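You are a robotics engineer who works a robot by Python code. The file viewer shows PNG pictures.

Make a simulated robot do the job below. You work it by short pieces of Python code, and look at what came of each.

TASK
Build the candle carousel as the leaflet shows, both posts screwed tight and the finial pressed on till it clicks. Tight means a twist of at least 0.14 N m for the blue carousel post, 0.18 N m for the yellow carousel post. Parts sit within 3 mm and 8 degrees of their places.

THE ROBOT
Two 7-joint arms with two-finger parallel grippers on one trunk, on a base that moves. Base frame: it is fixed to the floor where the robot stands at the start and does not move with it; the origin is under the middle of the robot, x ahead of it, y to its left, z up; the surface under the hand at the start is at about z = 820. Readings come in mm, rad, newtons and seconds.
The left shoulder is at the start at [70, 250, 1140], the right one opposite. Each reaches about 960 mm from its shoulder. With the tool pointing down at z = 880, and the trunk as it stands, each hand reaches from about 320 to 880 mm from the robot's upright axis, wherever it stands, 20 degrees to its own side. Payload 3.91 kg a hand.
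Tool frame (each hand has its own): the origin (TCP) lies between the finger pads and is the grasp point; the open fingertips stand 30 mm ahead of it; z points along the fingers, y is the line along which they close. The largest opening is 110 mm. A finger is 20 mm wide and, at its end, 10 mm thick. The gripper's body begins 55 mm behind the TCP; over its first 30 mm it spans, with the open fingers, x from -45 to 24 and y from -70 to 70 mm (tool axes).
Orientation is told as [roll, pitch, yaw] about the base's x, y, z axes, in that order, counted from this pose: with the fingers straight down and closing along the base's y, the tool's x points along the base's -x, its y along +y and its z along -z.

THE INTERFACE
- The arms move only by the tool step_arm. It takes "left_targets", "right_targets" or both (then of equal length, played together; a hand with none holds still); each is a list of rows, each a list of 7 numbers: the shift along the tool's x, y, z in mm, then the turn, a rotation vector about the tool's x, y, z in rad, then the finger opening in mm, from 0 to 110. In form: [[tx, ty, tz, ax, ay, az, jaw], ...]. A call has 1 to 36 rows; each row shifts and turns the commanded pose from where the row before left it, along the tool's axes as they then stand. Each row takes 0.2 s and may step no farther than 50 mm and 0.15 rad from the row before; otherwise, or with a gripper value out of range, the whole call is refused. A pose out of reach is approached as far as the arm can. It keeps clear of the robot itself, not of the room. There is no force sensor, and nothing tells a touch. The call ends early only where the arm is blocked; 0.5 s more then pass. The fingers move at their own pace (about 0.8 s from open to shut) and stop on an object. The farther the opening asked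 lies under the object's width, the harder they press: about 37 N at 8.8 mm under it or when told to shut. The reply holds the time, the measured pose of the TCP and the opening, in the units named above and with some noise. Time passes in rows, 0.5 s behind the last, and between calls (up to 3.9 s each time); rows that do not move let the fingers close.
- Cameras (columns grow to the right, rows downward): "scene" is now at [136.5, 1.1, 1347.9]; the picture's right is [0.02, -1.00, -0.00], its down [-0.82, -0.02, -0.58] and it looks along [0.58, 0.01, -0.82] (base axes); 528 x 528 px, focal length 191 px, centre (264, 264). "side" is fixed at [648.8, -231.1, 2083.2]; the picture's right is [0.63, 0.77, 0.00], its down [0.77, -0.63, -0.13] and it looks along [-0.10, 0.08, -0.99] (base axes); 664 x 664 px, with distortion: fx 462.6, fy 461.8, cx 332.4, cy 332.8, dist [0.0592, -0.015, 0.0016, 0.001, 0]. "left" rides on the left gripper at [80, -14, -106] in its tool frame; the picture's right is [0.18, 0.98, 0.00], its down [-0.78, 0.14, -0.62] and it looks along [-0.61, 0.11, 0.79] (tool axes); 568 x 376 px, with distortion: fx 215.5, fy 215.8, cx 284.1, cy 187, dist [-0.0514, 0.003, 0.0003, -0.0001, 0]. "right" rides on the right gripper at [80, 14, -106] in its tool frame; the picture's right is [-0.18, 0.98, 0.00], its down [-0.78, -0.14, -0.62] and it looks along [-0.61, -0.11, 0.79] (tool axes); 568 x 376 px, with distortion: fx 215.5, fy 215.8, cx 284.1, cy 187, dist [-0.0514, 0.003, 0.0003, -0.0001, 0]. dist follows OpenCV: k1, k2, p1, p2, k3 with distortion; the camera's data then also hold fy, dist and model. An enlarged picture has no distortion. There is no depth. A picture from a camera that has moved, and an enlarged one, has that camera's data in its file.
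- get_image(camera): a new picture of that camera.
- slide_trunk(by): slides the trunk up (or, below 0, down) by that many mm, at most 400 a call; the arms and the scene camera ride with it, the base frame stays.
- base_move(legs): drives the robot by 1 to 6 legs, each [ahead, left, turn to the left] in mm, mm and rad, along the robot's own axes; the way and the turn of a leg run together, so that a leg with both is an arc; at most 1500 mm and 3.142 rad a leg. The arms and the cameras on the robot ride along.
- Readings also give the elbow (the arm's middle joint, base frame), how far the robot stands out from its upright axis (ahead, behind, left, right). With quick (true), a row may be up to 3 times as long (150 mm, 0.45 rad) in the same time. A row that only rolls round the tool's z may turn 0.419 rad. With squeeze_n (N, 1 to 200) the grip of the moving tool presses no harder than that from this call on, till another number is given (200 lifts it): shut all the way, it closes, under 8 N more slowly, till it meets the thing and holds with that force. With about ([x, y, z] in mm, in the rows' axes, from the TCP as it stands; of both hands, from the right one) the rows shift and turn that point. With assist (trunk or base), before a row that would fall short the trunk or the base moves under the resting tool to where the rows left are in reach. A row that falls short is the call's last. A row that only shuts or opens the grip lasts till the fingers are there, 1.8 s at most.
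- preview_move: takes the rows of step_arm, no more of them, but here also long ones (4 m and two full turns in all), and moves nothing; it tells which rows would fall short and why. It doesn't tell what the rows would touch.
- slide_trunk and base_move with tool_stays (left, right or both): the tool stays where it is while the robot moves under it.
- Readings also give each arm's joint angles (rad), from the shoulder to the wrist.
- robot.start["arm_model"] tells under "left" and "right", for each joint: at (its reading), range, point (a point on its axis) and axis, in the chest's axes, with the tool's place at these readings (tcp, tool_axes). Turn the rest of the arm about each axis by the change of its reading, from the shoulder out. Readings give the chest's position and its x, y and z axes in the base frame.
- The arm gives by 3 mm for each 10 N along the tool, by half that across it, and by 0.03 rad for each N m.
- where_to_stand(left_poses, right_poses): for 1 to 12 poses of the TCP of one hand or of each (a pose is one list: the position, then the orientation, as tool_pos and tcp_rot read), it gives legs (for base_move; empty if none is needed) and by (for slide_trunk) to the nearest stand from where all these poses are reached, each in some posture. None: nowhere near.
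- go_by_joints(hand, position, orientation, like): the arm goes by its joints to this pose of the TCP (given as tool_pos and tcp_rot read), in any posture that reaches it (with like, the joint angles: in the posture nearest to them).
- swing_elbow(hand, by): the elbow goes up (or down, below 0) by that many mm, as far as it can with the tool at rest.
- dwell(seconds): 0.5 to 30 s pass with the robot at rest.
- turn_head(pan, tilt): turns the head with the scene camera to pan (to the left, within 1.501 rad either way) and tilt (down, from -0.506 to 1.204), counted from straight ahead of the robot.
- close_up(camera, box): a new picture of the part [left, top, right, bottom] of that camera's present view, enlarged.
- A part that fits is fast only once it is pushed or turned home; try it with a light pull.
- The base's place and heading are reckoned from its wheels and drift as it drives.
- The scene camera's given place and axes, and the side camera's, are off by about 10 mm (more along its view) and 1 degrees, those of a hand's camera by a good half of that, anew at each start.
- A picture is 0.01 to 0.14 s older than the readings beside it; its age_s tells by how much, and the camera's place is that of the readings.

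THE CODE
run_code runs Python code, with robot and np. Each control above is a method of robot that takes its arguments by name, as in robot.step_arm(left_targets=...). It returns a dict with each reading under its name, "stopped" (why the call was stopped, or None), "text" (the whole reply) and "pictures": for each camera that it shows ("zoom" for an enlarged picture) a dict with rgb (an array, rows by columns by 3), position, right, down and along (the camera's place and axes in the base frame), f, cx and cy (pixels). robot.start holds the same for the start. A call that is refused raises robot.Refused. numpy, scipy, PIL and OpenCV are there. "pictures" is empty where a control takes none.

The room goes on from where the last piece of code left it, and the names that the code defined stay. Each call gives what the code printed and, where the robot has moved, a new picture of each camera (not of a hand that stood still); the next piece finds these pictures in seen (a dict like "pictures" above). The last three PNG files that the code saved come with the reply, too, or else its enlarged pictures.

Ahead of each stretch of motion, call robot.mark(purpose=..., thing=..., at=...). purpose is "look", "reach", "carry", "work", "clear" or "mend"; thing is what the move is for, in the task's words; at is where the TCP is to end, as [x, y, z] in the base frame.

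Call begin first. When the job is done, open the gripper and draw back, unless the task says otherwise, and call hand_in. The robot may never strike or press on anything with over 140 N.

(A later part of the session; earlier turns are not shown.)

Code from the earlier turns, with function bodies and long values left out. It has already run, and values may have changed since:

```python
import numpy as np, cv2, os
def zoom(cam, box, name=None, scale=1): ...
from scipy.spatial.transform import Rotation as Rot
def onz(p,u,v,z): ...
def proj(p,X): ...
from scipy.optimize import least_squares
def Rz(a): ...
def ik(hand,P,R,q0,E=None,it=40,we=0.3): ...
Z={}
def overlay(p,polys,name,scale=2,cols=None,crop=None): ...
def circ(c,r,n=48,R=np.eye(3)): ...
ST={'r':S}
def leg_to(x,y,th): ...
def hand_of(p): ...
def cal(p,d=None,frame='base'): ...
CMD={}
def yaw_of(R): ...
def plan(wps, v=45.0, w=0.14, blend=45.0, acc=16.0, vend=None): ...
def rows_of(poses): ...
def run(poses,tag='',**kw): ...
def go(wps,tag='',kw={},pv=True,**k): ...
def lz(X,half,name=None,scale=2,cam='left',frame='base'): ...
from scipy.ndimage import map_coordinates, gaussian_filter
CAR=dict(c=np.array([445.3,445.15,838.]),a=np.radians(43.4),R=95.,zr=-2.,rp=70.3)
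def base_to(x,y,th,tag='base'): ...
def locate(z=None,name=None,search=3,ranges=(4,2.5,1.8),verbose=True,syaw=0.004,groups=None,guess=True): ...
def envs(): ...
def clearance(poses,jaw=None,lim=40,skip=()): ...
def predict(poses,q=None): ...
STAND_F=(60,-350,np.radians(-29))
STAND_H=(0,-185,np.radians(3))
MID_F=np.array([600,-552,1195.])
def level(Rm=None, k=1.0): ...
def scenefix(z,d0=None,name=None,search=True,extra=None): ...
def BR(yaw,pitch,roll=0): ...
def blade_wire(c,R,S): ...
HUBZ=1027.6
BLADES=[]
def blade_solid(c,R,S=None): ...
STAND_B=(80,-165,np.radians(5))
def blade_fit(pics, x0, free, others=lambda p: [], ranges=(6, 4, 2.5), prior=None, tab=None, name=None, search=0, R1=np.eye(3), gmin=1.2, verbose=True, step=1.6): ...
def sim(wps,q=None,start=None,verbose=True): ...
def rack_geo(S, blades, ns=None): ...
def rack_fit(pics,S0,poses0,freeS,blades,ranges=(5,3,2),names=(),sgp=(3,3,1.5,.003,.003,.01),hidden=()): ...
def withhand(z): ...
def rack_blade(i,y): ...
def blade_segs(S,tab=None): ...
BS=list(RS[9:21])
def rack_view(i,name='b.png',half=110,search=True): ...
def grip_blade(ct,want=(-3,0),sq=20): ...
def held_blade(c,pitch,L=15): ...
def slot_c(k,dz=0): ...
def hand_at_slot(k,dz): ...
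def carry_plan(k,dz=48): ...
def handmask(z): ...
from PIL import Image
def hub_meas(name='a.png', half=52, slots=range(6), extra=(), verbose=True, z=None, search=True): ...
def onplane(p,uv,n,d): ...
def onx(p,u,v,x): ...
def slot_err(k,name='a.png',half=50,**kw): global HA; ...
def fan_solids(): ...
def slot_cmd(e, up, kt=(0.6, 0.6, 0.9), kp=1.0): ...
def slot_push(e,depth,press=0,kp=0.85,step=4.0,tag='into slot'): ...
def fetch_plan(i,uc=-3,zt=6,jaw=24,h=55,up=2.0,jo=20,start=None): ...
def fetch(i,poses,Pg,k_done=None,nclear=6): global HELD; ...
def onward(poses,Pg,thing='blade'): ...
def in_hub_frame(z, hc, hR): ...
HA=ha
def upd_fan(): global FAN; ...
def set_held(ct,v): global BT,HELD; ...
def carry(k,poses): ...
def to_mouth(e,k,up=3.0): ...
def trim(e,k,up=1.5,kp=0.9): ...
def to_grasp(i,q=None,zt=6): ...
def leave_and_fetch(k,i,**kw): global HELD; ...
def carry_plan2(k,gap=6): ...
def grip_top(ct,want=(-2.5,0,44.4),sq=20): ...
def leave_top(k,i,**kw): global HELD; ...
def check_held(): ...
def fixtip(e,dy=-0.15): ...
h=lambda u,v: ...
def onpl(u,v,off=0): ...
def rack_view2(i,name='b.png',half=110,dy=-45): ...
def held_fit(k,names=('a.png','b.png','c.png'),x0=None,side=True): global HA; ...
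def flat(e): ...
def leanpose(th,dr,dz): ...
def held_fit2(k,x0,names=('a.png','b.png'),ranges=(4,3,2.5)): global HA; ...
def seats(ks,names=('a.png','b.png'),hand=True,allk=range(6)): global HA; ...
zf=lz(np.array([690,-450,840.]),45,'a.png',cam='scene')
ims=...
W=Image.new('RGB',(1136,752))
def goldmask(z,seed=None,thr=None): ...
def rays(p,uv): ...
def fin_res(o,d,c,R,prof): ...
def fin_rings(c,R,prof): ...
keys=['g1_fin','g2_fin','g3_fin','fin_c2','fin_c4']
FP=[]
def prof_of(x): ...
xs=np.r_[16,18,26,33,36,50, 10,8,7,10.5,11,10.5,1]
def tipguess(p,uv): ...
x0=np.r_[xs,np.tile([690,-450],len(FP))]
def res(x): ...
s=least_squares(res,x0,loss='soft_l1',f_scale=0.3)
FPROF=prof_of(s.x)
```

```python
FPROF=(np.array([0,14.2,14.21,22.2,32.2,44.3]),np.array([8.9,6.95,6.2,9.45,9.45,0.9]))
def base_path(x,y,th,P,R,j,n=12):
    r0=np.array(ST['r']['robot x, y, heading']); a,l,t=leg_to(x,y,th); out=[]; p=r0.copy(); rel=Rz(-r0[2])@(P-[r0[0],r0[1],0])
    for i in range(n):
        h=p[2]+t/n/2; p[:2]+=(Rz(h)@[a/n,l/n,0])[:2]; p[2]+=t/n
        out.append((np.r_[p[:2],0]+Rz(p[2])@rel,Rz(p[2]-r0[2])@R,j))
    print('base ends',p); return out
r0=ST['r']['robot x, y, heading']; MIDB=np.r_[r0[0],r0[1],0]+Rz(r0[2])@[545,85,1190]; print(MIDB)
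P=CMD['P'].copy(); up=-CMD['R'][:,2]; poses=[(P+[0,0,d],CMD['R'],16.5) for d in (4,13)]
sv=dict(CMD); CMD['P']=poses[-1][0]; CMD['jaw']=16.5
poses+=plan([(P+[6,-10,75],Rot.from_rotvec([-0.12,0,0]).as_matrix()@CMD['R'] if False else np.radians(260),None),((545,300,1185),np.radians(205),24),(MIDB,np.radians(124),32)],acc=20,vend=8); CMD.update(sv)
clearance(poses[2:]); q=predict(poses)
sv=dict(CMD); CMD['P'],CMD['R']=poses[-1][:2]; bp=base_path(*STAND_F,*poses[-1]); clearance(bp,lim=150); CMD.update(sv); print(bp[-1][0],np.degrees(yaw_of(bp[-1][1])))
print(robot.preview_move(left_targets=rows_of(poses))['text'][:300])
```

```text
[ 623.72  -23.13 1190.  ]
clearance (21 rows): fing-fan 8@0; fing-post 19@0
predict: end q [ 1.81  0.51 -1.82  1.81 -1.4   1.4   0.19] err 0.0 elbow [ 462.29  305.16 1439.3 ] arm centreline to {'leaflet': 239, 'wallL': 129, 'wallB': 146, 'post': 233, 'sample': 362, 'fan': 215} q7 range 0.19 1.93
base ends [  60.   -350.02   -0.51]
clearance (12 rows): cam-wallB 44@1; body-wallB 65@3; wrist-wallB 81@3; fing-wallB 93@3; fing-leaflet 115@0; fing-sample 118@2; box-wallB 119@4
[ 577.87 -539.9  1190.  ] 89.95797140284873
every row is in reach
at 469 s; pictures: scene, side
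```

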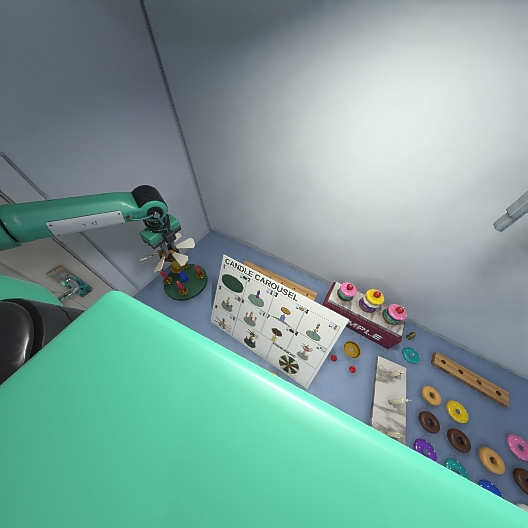

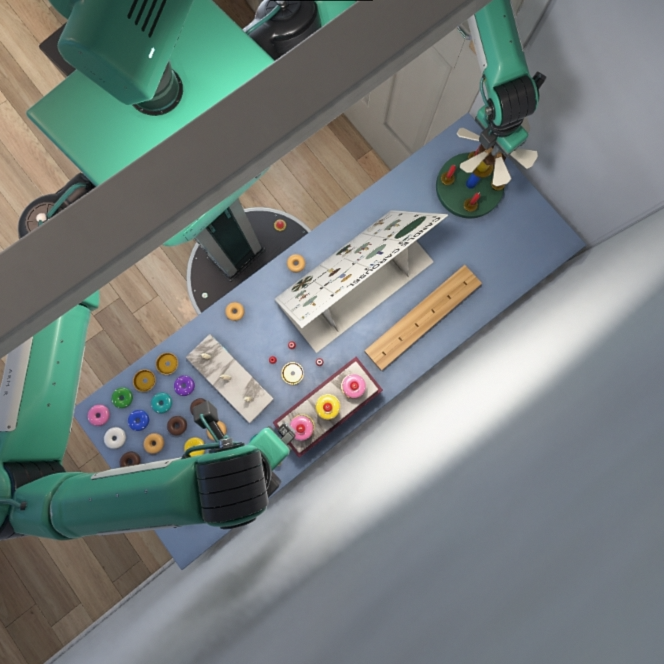

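```python
robot.mark(purpose='reach',thing='finial',at=[693.,-454.,871.])
run(poses,'to travel pose')
zs2=lz(np.r_[CAR['c'][:2],1000],60,'c.png',cam='scene')
zg=lz(np.r_[CAR['c'][:2],1000],110,'b.png',cam='side')
```

```text
[to travel pose] t=475.0 pos [ 627.3  -25.6 1190.2] rot [ 0.003 -0.002  2.162] jaw 32.1 elbow [ 460.6  305.2 1445.6] q [ 1.82  0.52 -1.83  1.83 -1.4   1.39  0.2 ] chest z 1361.7 stopped: None
   hand [ 625.1   -25.12 1190.03] rpy [ 0.0019 -0.0014  2.161 ] err [ 1.38 -1.99  0.03] rot err [ 0.0001  0.0023 -0.0032]
at 475 s; pictures: scene, left, side, c.png, b.png
```

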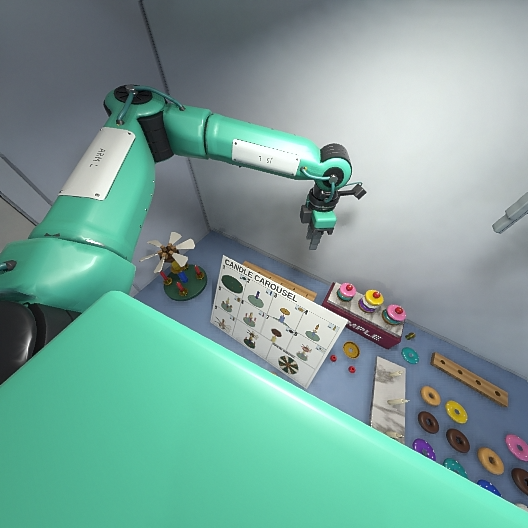

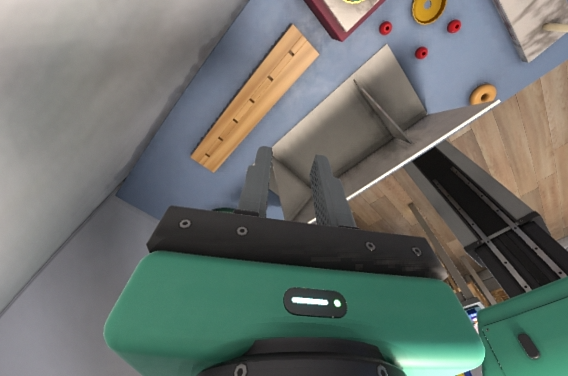

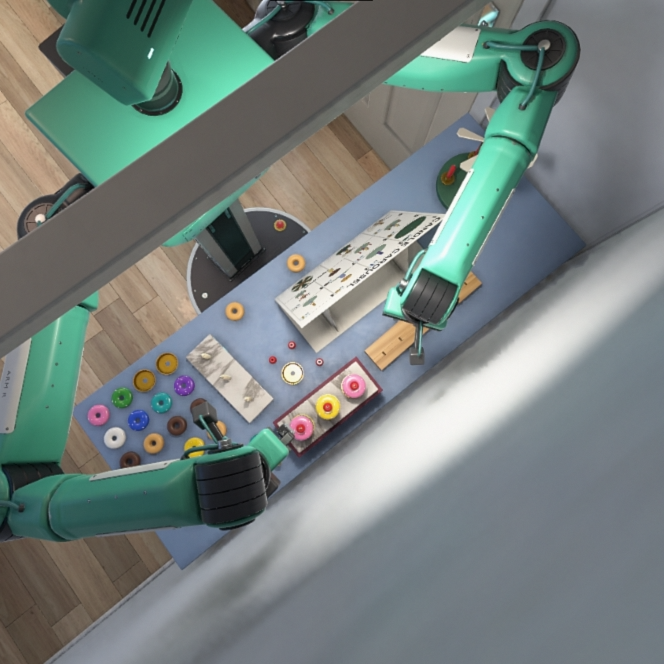

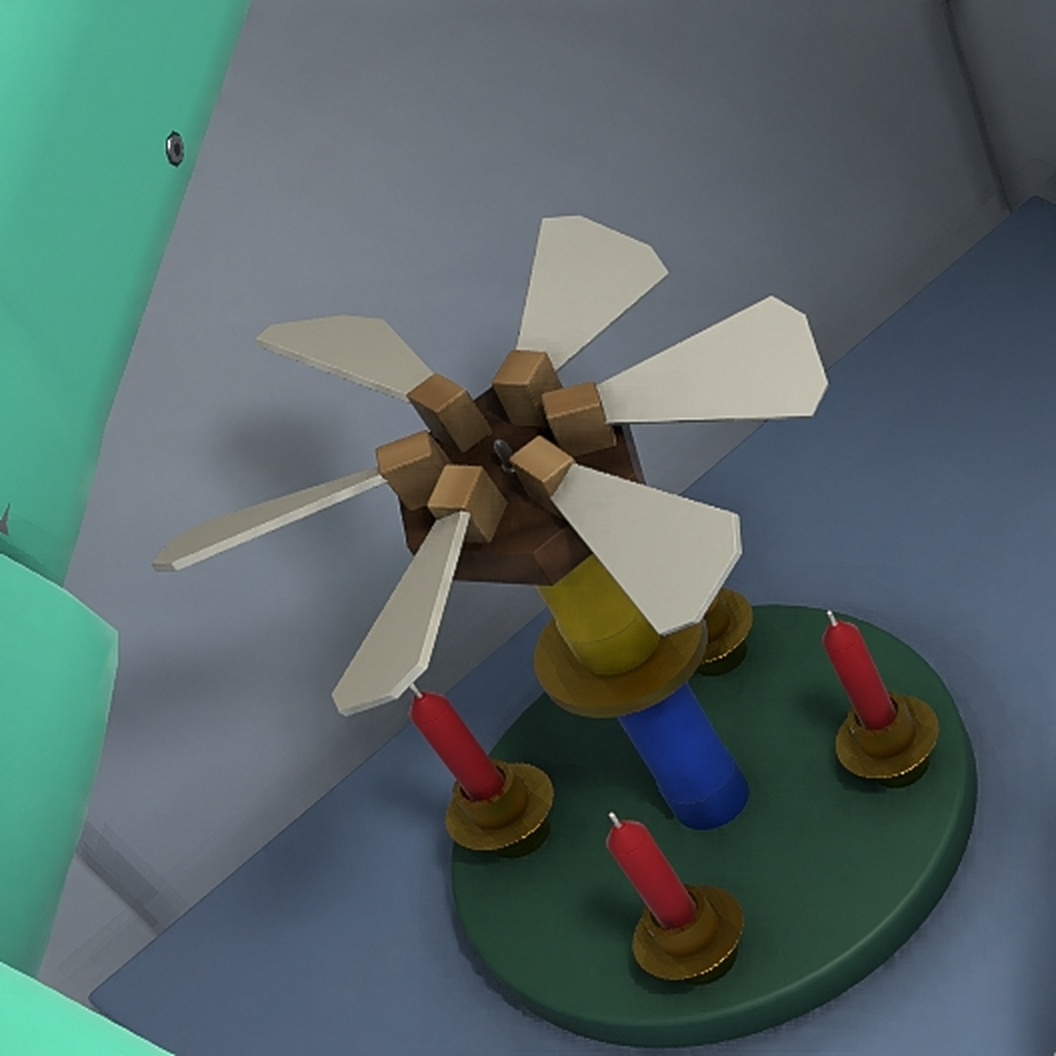

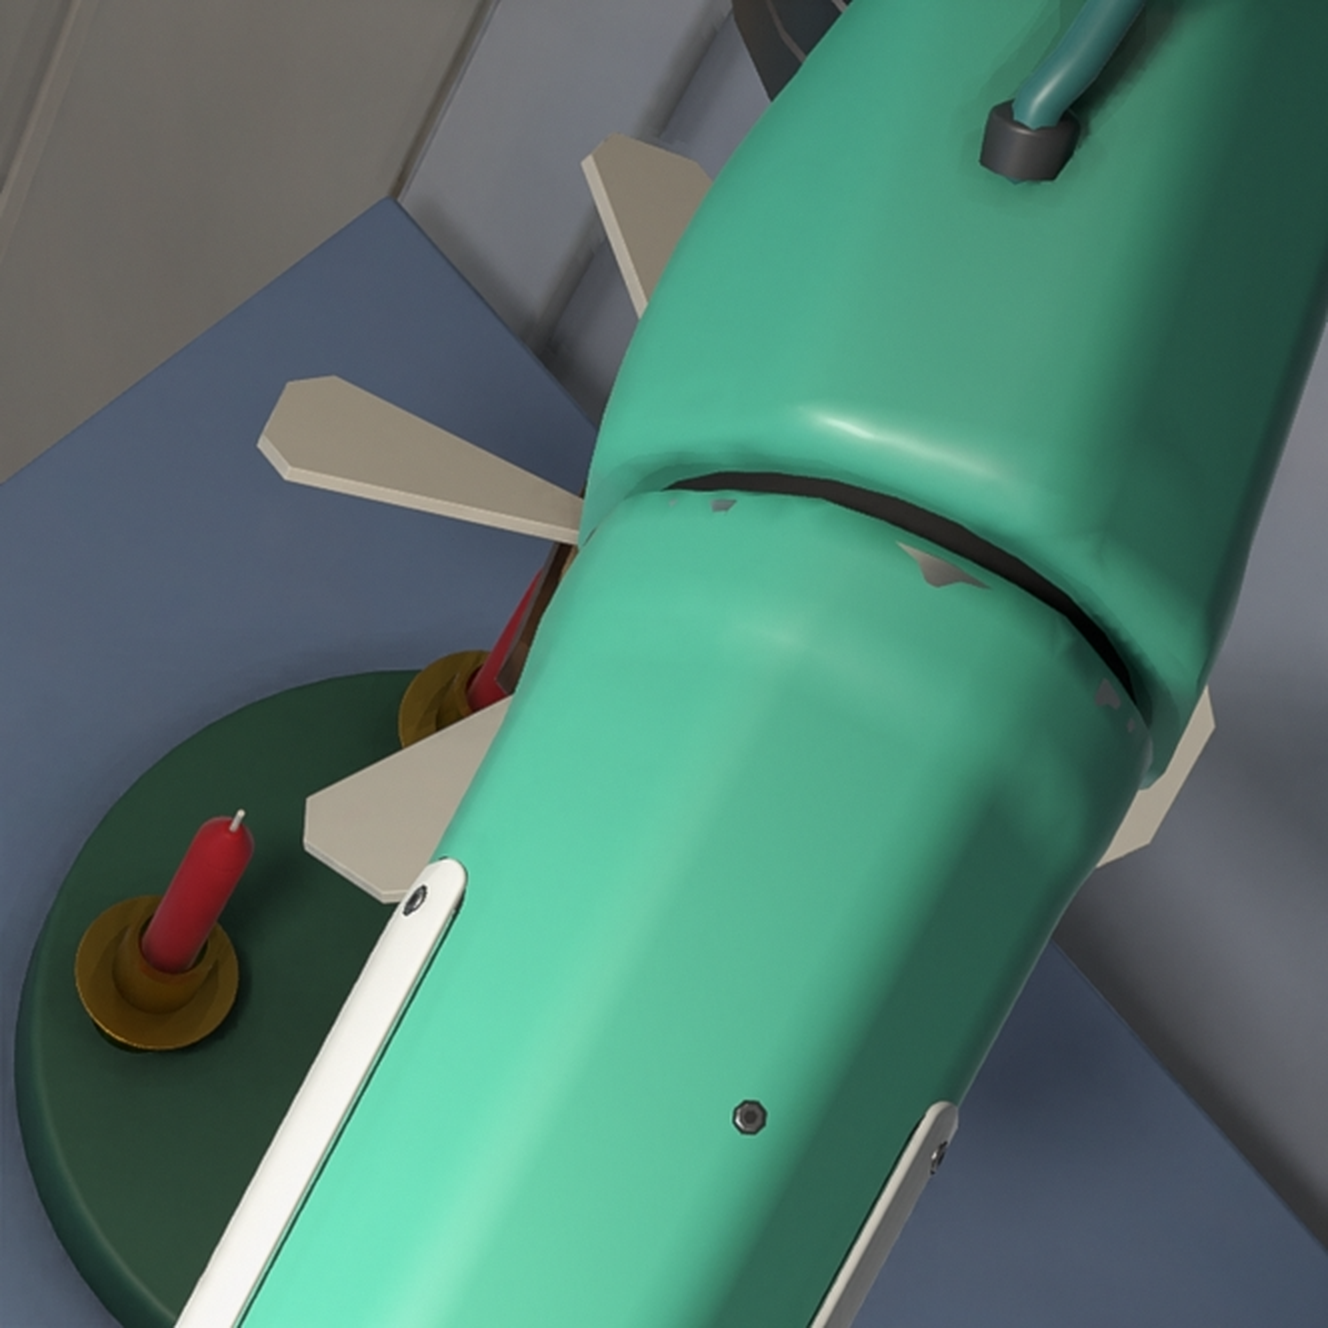

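```python
so=seats(range(6),hand=False)
def at_stand(S,wps,yaw0=None):
    r=ST['r']; r0=r['robot x, y, heading']; Q=Rz(S[2]-r0[2]); fw=lambda X:np.r_[S[:2],0]+Q@(X-np.r_[r0[:2],0])
    C=fw(np.array(r['chest position'])); A=Q@np.array(r['chest axes']).T; q=np.array(r['left_joint angles'])
    sv=dict(CMD); CMD['P'],CMD['R']=fw(CMD['P']),Q@CMD['R']; poses=plan(wps); clearance(poses,lim=45); CMD.update(sv); E=envs(); s=np.linspace(0,1,25)[:,None]; W={}
    for P,R,j in poses:
        q,e,pts=ik('left',A.T@(P-C),A.T@R,q,it=12); p=C+pts@A.T; X=np.r_[p[1]+(p[3]-p[1])*s,p[3]+(p[5]-p[3])*s]
        for n in('leaflet','sample','wallB'): W[n]=min(W.get(n,1e9),E[n](X).min())
    print(np.round(S,2),'q',q,'err %.1f'%e,'elbow',p[3],{k:round(v) for k,v in W.items()})
for S in (STAND_F,(60,-400,np.radians(-20)),(60,-450,np.radians(-12)),(40,-420,np.radians(-20))):
    at_stand(S,[((680,-475,1080),np.radians(85),None),((693,-454,950),None,None),((693,-454,871),None,None)])
```

```text
fit [-2.8914  5.1006 -8.8446  0.0042  0.0004 -0.0013] median px 0.22 n 262/305
0 from its place [ 0.11 -0.06  0.27] yaw -0.7 pitch 3.8 roll 0.5
1 from its place [0.15 0.4  0.47] yaw -0.6 pitch 3.7 roll 0.5
2 from its place [0.45 0.13 0.7 ] yaw -1.4 pitch 4.7 roll 1.0
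3 from its place [ 0.75 -0.72  0.93] yaw -1.1 pitch 6.2 roll -3.2
4 from its place [-0.08 -0.4  -0.12] yaw -0.1 pitch 5.6 roll -0.3
5 from its place [ 0.01  0.04 -0.08] yaw 0.3 pitch 4.8 roll 1.2
clearance (11 rows): box-sample 17@10; body-wallB 18@8; body-sample 28@10; wrist-sample 30@9; wrist-wallB 31@8; fing-sample 39@8; cam-wallB 41@8; fing-wallB 43@8
[  60.   -350.     -0.51] q [ 1.34  0.57 -2.03  1.4  -1.69  0.97 -0.24] err 0.0 elbow [ 628.21 -157.06 1272.98] {'leaflet': 189, 'sample': 60, 'wallB': 77}
clearance (11 rows): box-sample 17@10; body-wallB 18@8; body-sample 28@10; wrist-sample 30@9; wrist-wallB 31@8; fing-sample 39@8; cam-wallB 41@8; fing-wallB 43@8
[  60.   -400.     -0.35] q [ 1.33  0.46 -2.01  1.34 -1.68  0.99 -0.35] err 0.0 elbow [ 594.8  -161.27 1265.88] {'leaflet': 170, 'sample': 59, 'wallB': 77}
clearance (10 rows): box-sample 17@9; body-wallB 18@7; body-sample 28@9; wrist-sample 30@8; wrist-wallB 31@7; fing-sample 39@7; cam-wallB 41@7; fing-wallB 43@7
[  60.   -450.     -0.21] q [ 1.32  0.38 -2.    1.29 -1.67  1.01 -0.46] err 0.0 elbow [ 560.63 -170.91 1260.12] {'leaflet': 153, 'sample': 60, 'wallB': 77}
clearance (11 rows): box-sample 17@10; body-wallB 18@8; body-sample 28@10; wrist-sample 30@9; wrist-wallB 31@8; fing-sample 39@8; cam-wallB 41@8; fing-wallB 43@8
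[  40.   -420.     -0.35] q [ 1.33  0.49 -2.    1.31 -1.66  0.99 -0.42] err 0.0 elbow [ 573.7  -169.38 1266.1 ] {'leaflet': 162, 'sample': 60, 'wallB': 77}
at 475 s; pictures: b.png
```

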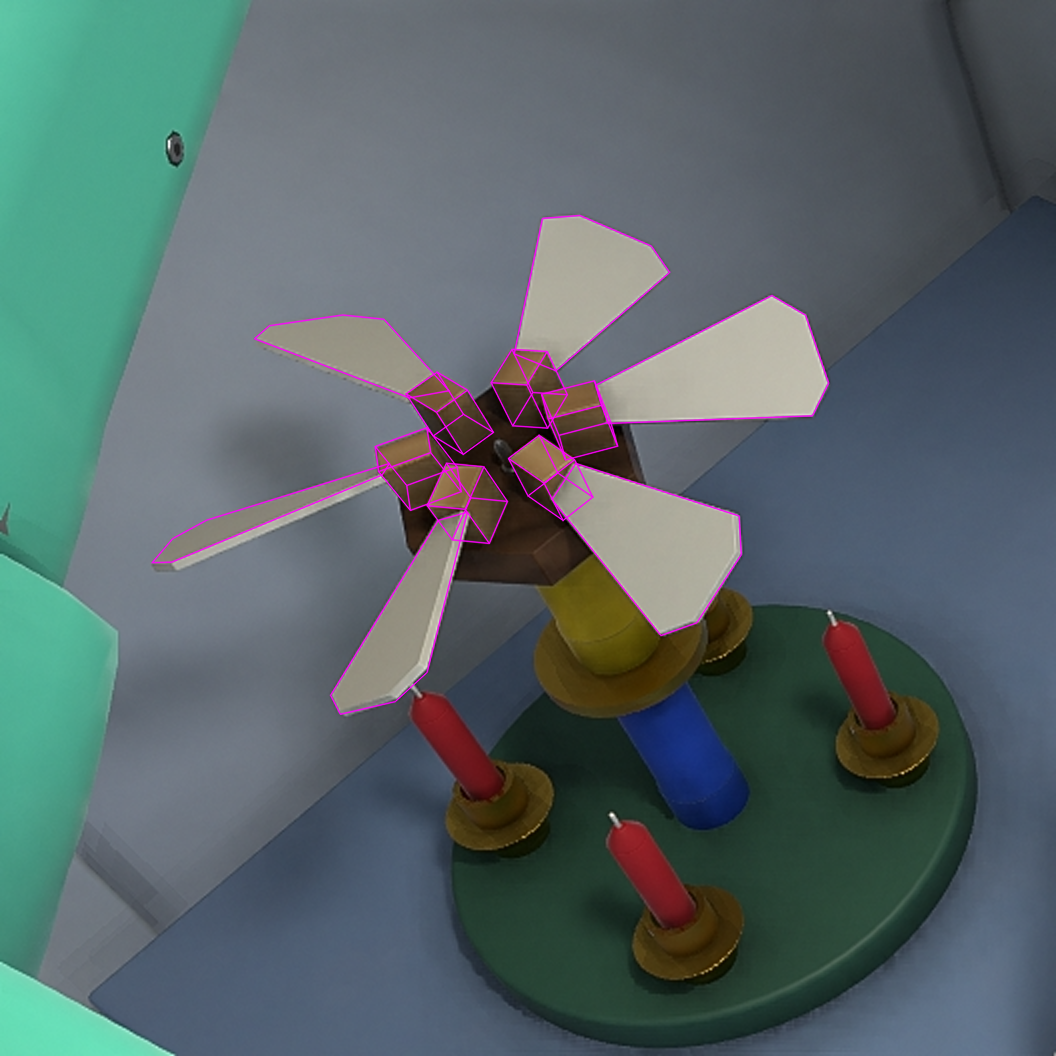

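```python
base_to(*STAND_F)
z=lz(np.array([693,-454,840.]),90,'a.png'); p=cal(z)
zs=lz(np.array([693,-454,840.]),60,'b.png',cam='scene')
```

```text
[base] t=477.7 pos [ 581.6 -549.4 1189.6] rot [ 0.002 -0.002  1.571] jaw 32.1 elbow [ 628.5 -184.8 1446.3] q [ 1.82  0.52 -1.83  1.83 -1.4   1.39  0.2 ] chest z 1361.8 stopped: None
   robot [55.9, -356.9, -0.504]
   cmd carried [ 574.18 -545.67 1190.  ] 1.5722 measured [ 580.07 -549.22 1188.84] [ 0.0027 -0.0025  1.5701]
at 478 s; pictures: scene, right, left, side, a.png, b.png
```

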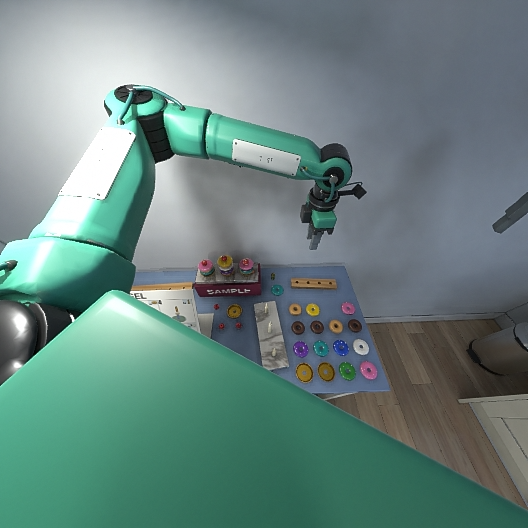

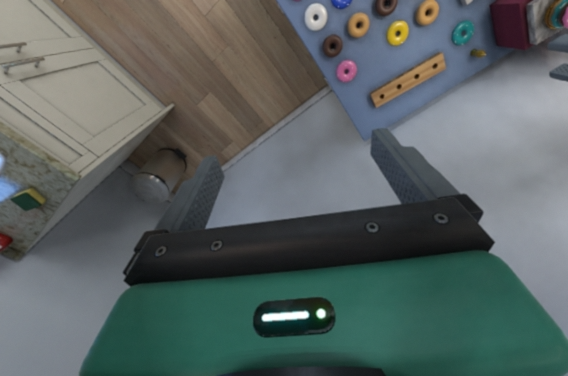

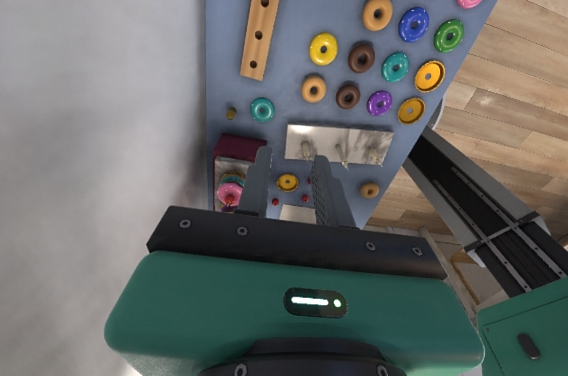

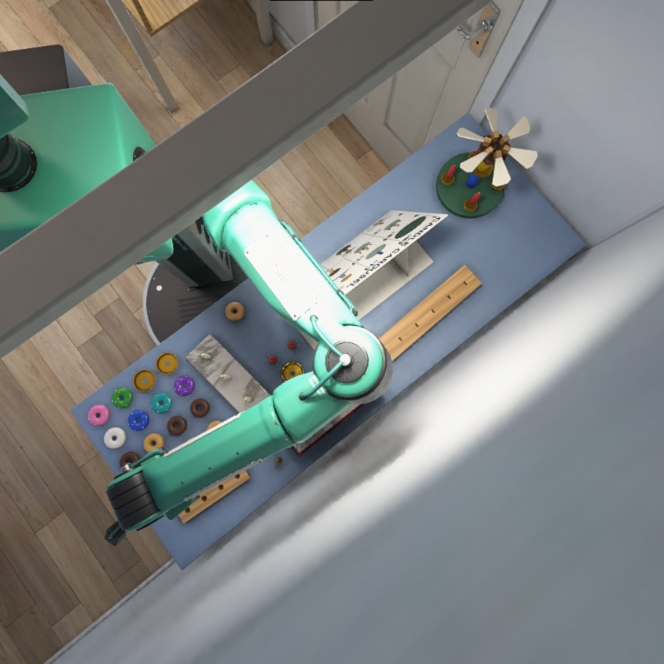

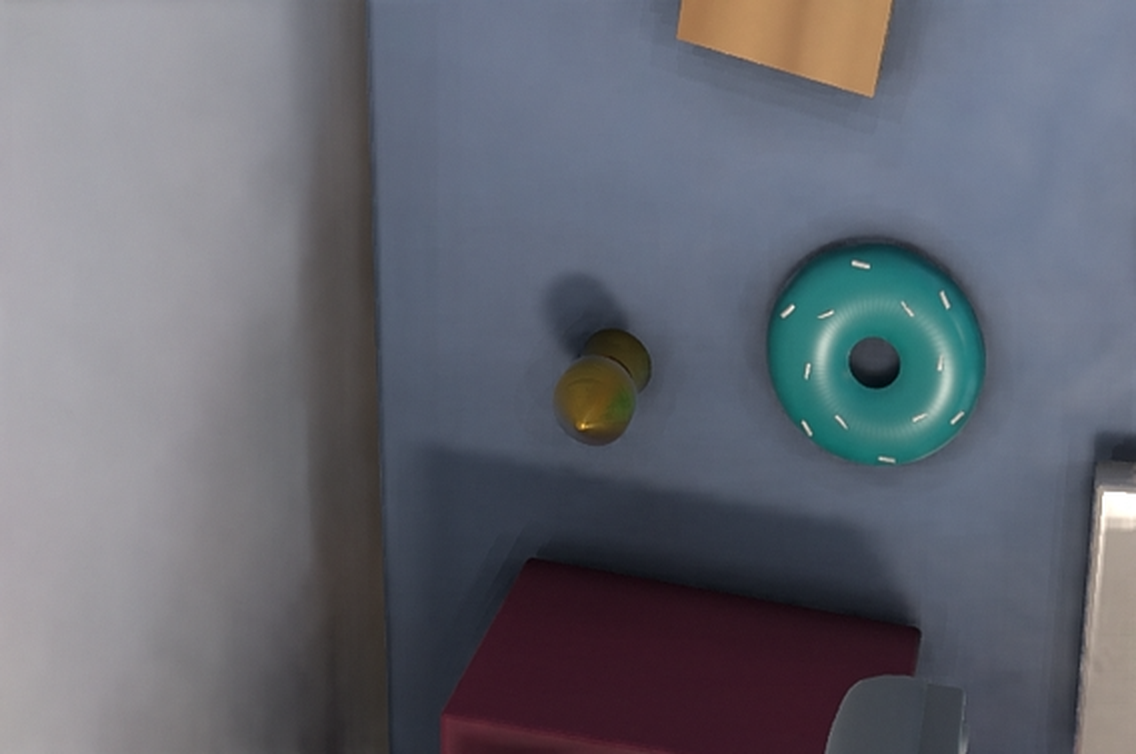

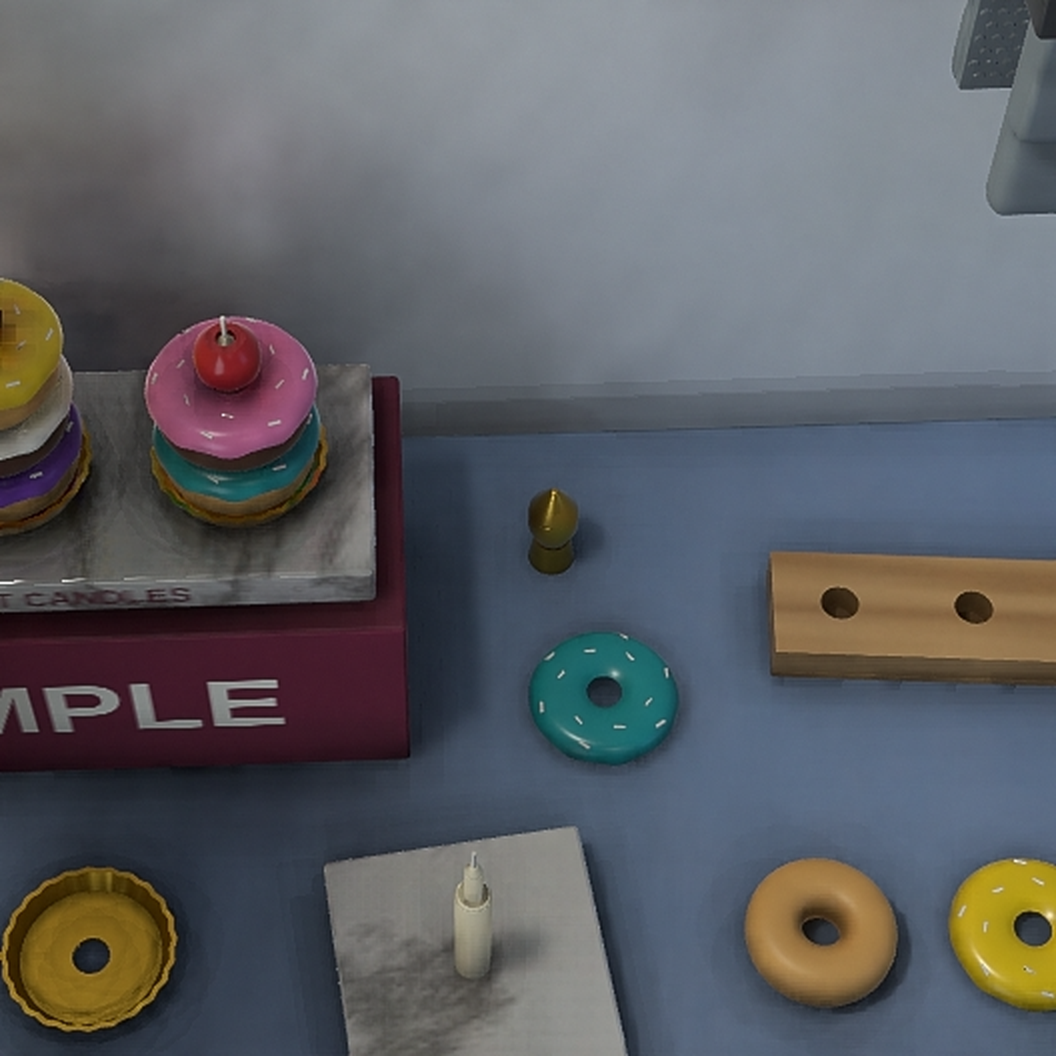

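```python
def fin_world(z,name=None,free_z=False,guess=None,mask=None):
    p=cal(z); seed=None if guess is None else proj(p,guess+[0,0,22])[0]; uv=goldmask(z,seed)
    if mask is not None: ii=np.round(uv).astype(int).clip(0,[mask.shape[1]-1,mask.shape[0]-1]); uv=uv[mask[ii[:,1],ii[:,0]]==0]
    o,d=rays(p,uv); c0=np.r_[onz(p,*uv.mean(0),843)[:2],819.5] if guess is None else guess
    s=least_squares(lambda c:np.r_[fin_res(o,d,c,np.eye(3),FPROF),(c[2]-c0[2])*(0.3 if free_z else 30)],c0,loss='soft_l1',f_scale=0.15)
    print('  finial',s.x,'median mm %.2f n %d'%(np.median(np.abs(s.fun)),len(uv)))
    if name: overlay(p,fin_rings(s.x,np.eye(3),FPROF),name)
    return s.x
z2=lz(np.array([693,-454,840.]),45); FC=fin_world(z2,'a.png')
h=lambda u,v:((u+.5)/2-.5,(v+.5)/2-.5)
print('edge',onz(p,*h(371,100),819.5),onz(p,*h(388,700),819.5),'box',onz(p,*h(529,560),819.5),onz(p,*h(921,629),819.5),'doughnut',onz(p,*h(876,355),832))
pf=cal(ST['p']); 
# wall: its foot on the floor, right of the table, in the scene picture
zs3=zoom('scene',[350,290,438,378],'b.png',2); Z['wallfoot']=zs3
```

```text
finial [ 689.49 -455.7   819.5 ] median mm 0.21 n 194
edge [ 748.58 -507.96  819.5 ] [ 752.14 -345.97  819.5 ] box [ 711.82 -396.88  819.5 ] [ 602.98 -395.36  819.5 ] doughnut [ 623.37 -473.59  832.  ]
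at 478 s; pictures: a.png, b.png
```

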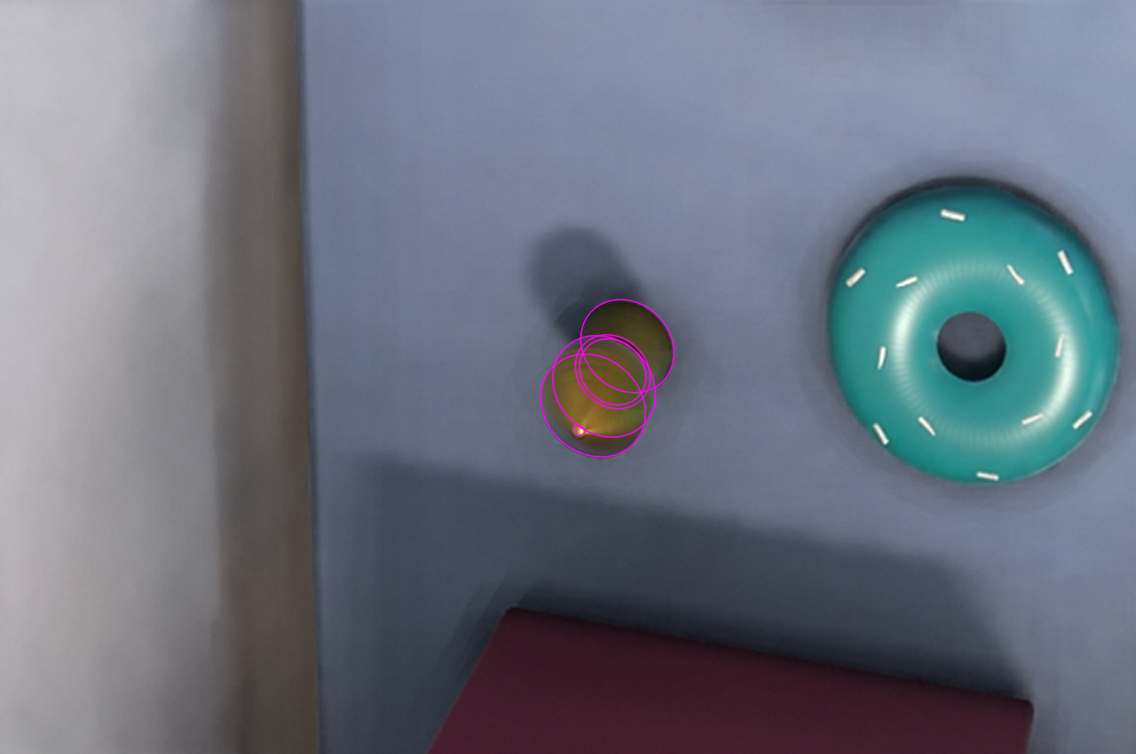

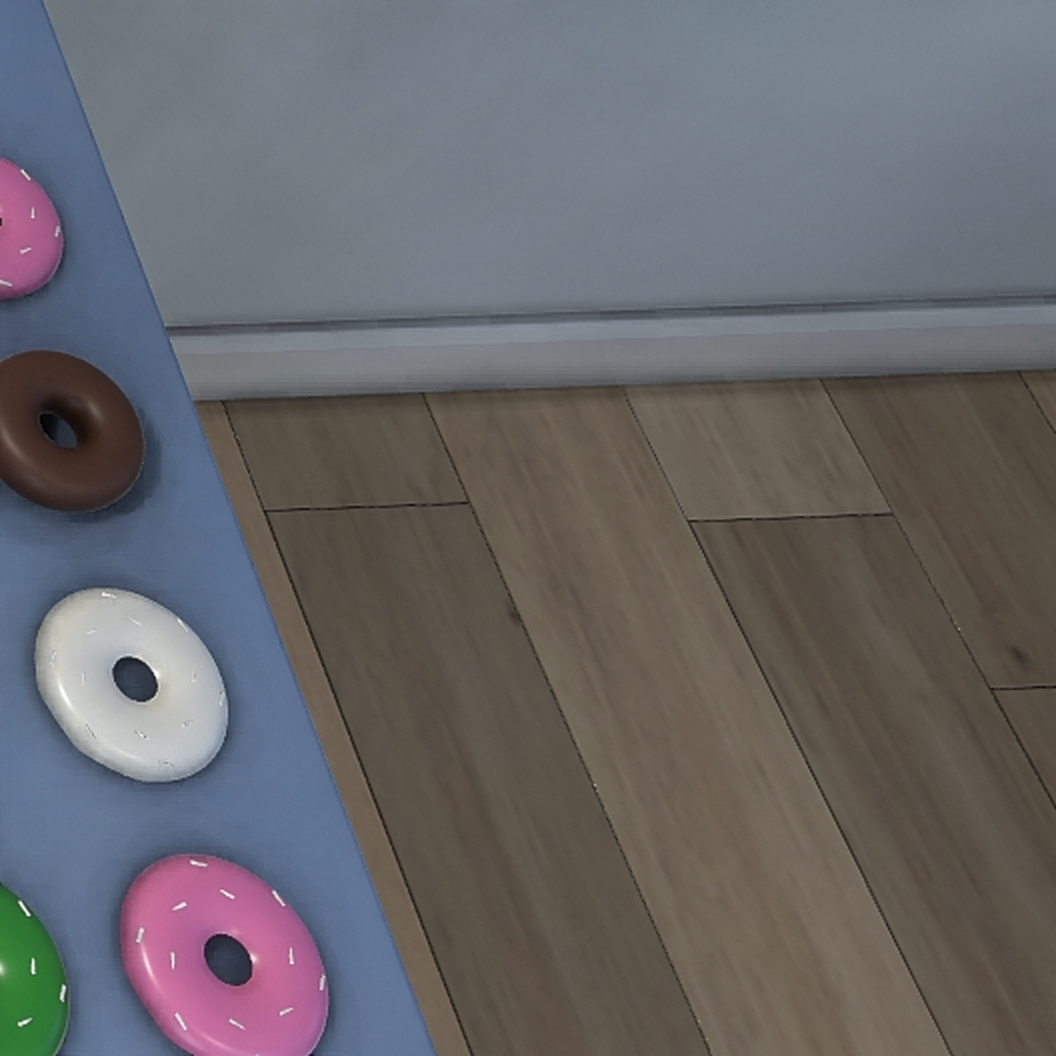

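```python
THING='finial'
level(ST['R'],k=0.5)
w=[((680,-466,1035),np.radians(89),None),((FC[0],FC[1],935),np.radians(89),30)]
poses=plan(w,vend=4); clearance(poses); predict(poses)
robot.mark(purpose='reach',thing='finial',at=[float(FC[0]),float(FC[1]),871.5])
go(w,'over finial',vend=4)
z2=lz(FC+[0,0,25],32); FC=fin_world(z2,'a.png',guess=FC,mask=handmask(z2)); T,R=hand_of(z2); print('in tool',R.T@(FC-T))
zs=lz(FC+[0,0,90],100,'b.png',cam='scene')
```

```text
clearance (10 rows): body-wallB 23@9; box-sample 32@9; wrist-wallB 35@9; cam-wallB 40@9
predict: end q [ 1.45  0.63 -2.02  1.54 -1.67  1.05 -0.13] err 0.0 elbow [ 634.77 -140.52 1312.12] arm centreline to {'leaflet': 219, 'wallL': 753, 'wallB': 80, 'post': 664, 'sample': 111, 'fan': 574} q7 range -0.13 0.18
[over finial] t=480.8 pos [ 691.2 -454.8  935.1] rot [ 0.001 -0.004  1.553] jaw 29.6 elbow [ 636.9 -137.1 1314.1] q [ 1.45  0.64 -2.02  1.55 -1.68  1.05 -0.12] chest z 1362.8 stopped: None
   hand [ 690.63 -456.38  937.11] rpy [-0.0008 -0.0028  1.554 ] err [ 1.14 -0.68  2.11] rot err [ 0.0028 -0.0009  0.0007]
  finial [ 690.55 -456.62  819.5 ] median mm 0.13 n 477
in tool [  0.58   0.18 117.61]
at 481 s; pictures: scene, left, side, a.png, b.png
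```

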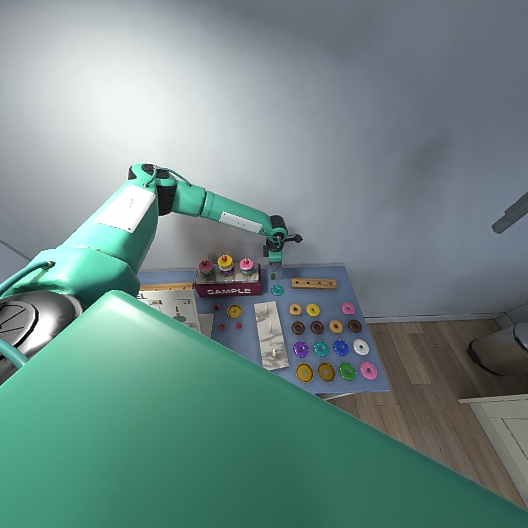

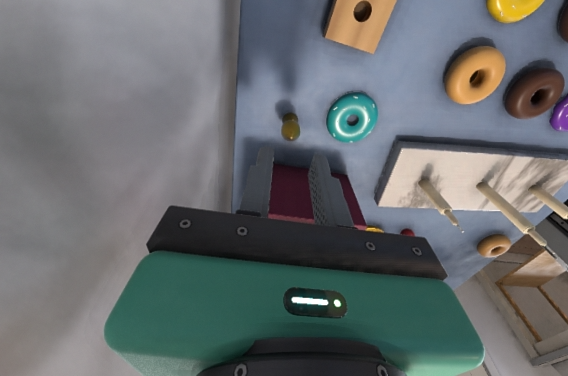

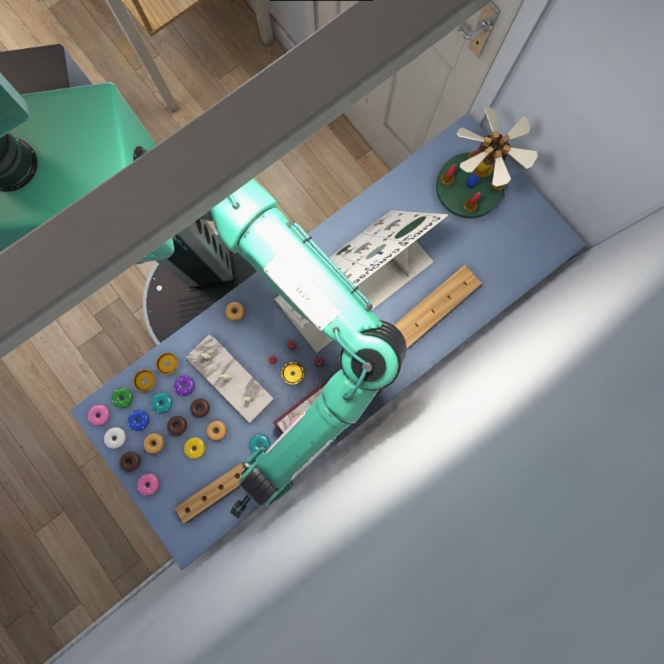

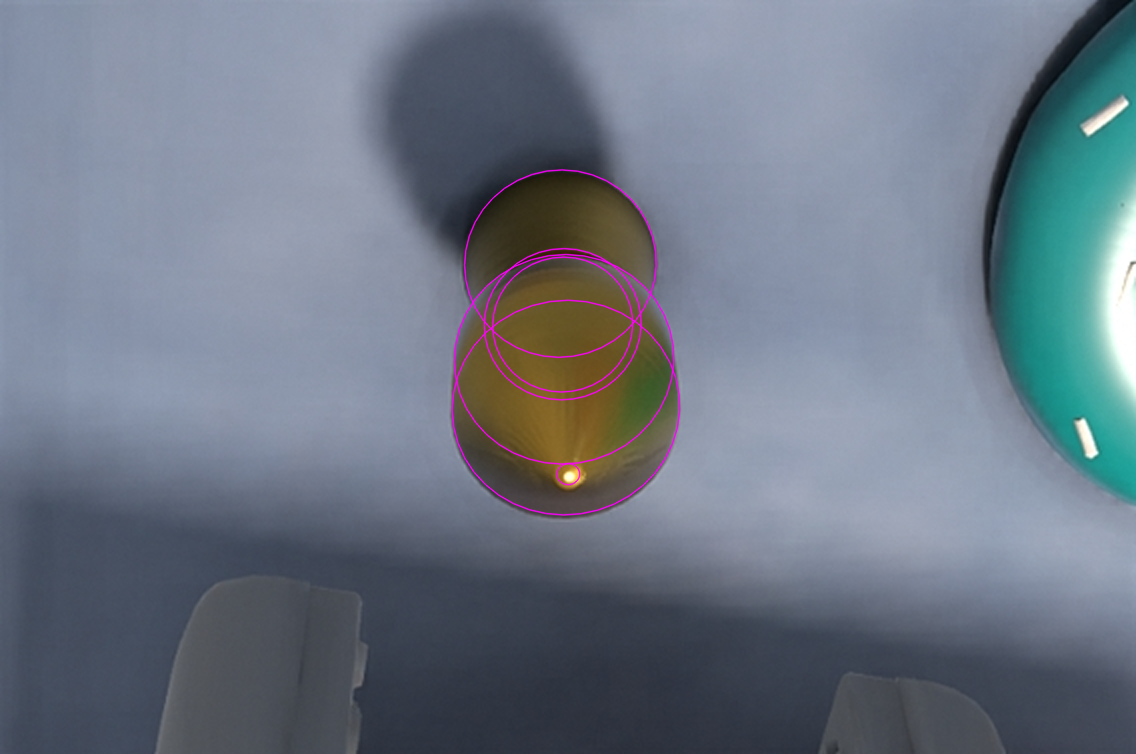

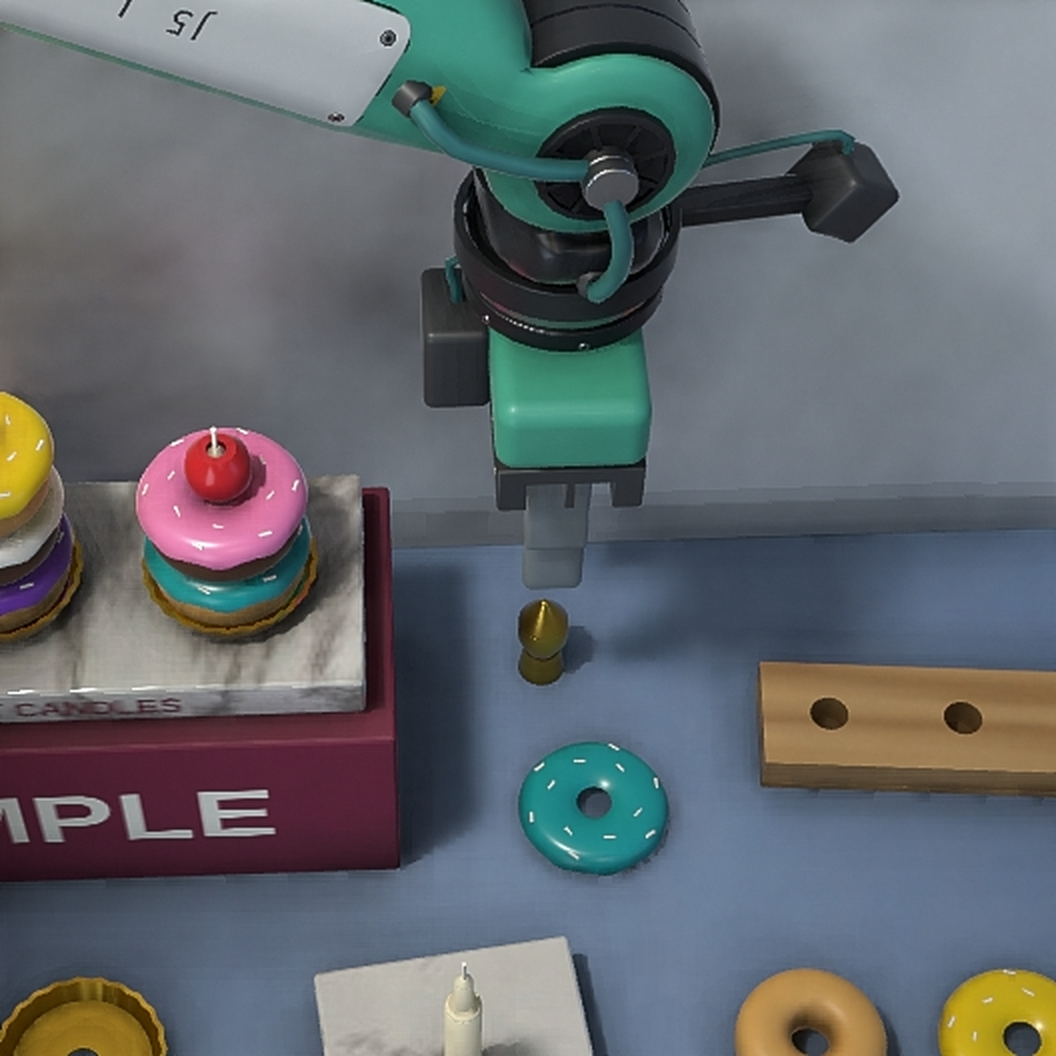

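```python
level(ST['R'],k=0.6)
P=np.r_[CMD['P'][:2]+0.6*(FC[:2]-T[:2]),870.6]
go([(P+[0,0,30],np.radians(89),28),(P,None,27)],'at finial',v=26,acc=11,vend=2.5)
z2=lz(FC+[0,0,22],24); T,R=hand_of(z2); FCz=fin_world(z2,'a.png',guess=FC,mask=handmask(z2),free_z=True); FT=R.T@(FCz-T); print('in tool',FT)
zs=lz(FC+[0,0,90],100,'b.png',cam='scene')
```

```text
[at finial] t=482.5 pos [ 690.1 -455.3  871.6] rot [0.001 0.001 1.555] jaw 27.3 elbow [ 628.3 -150.7 1275.7] q [ 1.33  0.59 -2.02  1.43 -1.72  0.96 -0.15] chest z 1362.8 stopped: None
   hand [ 689.16 -456.17  871.09] rpy [0.0021 0.003  1.5521] err [-0.28 -0.32  0.49] rot err [-0.003   0.0022 -0.0012]
  finial [ 689.3  -455.77  817.94] median mm 0.14 n 582
in tool [-0.57 -0.24 53.15]
at 483 s; pictures: scene, left, side, a.png, b.png
```

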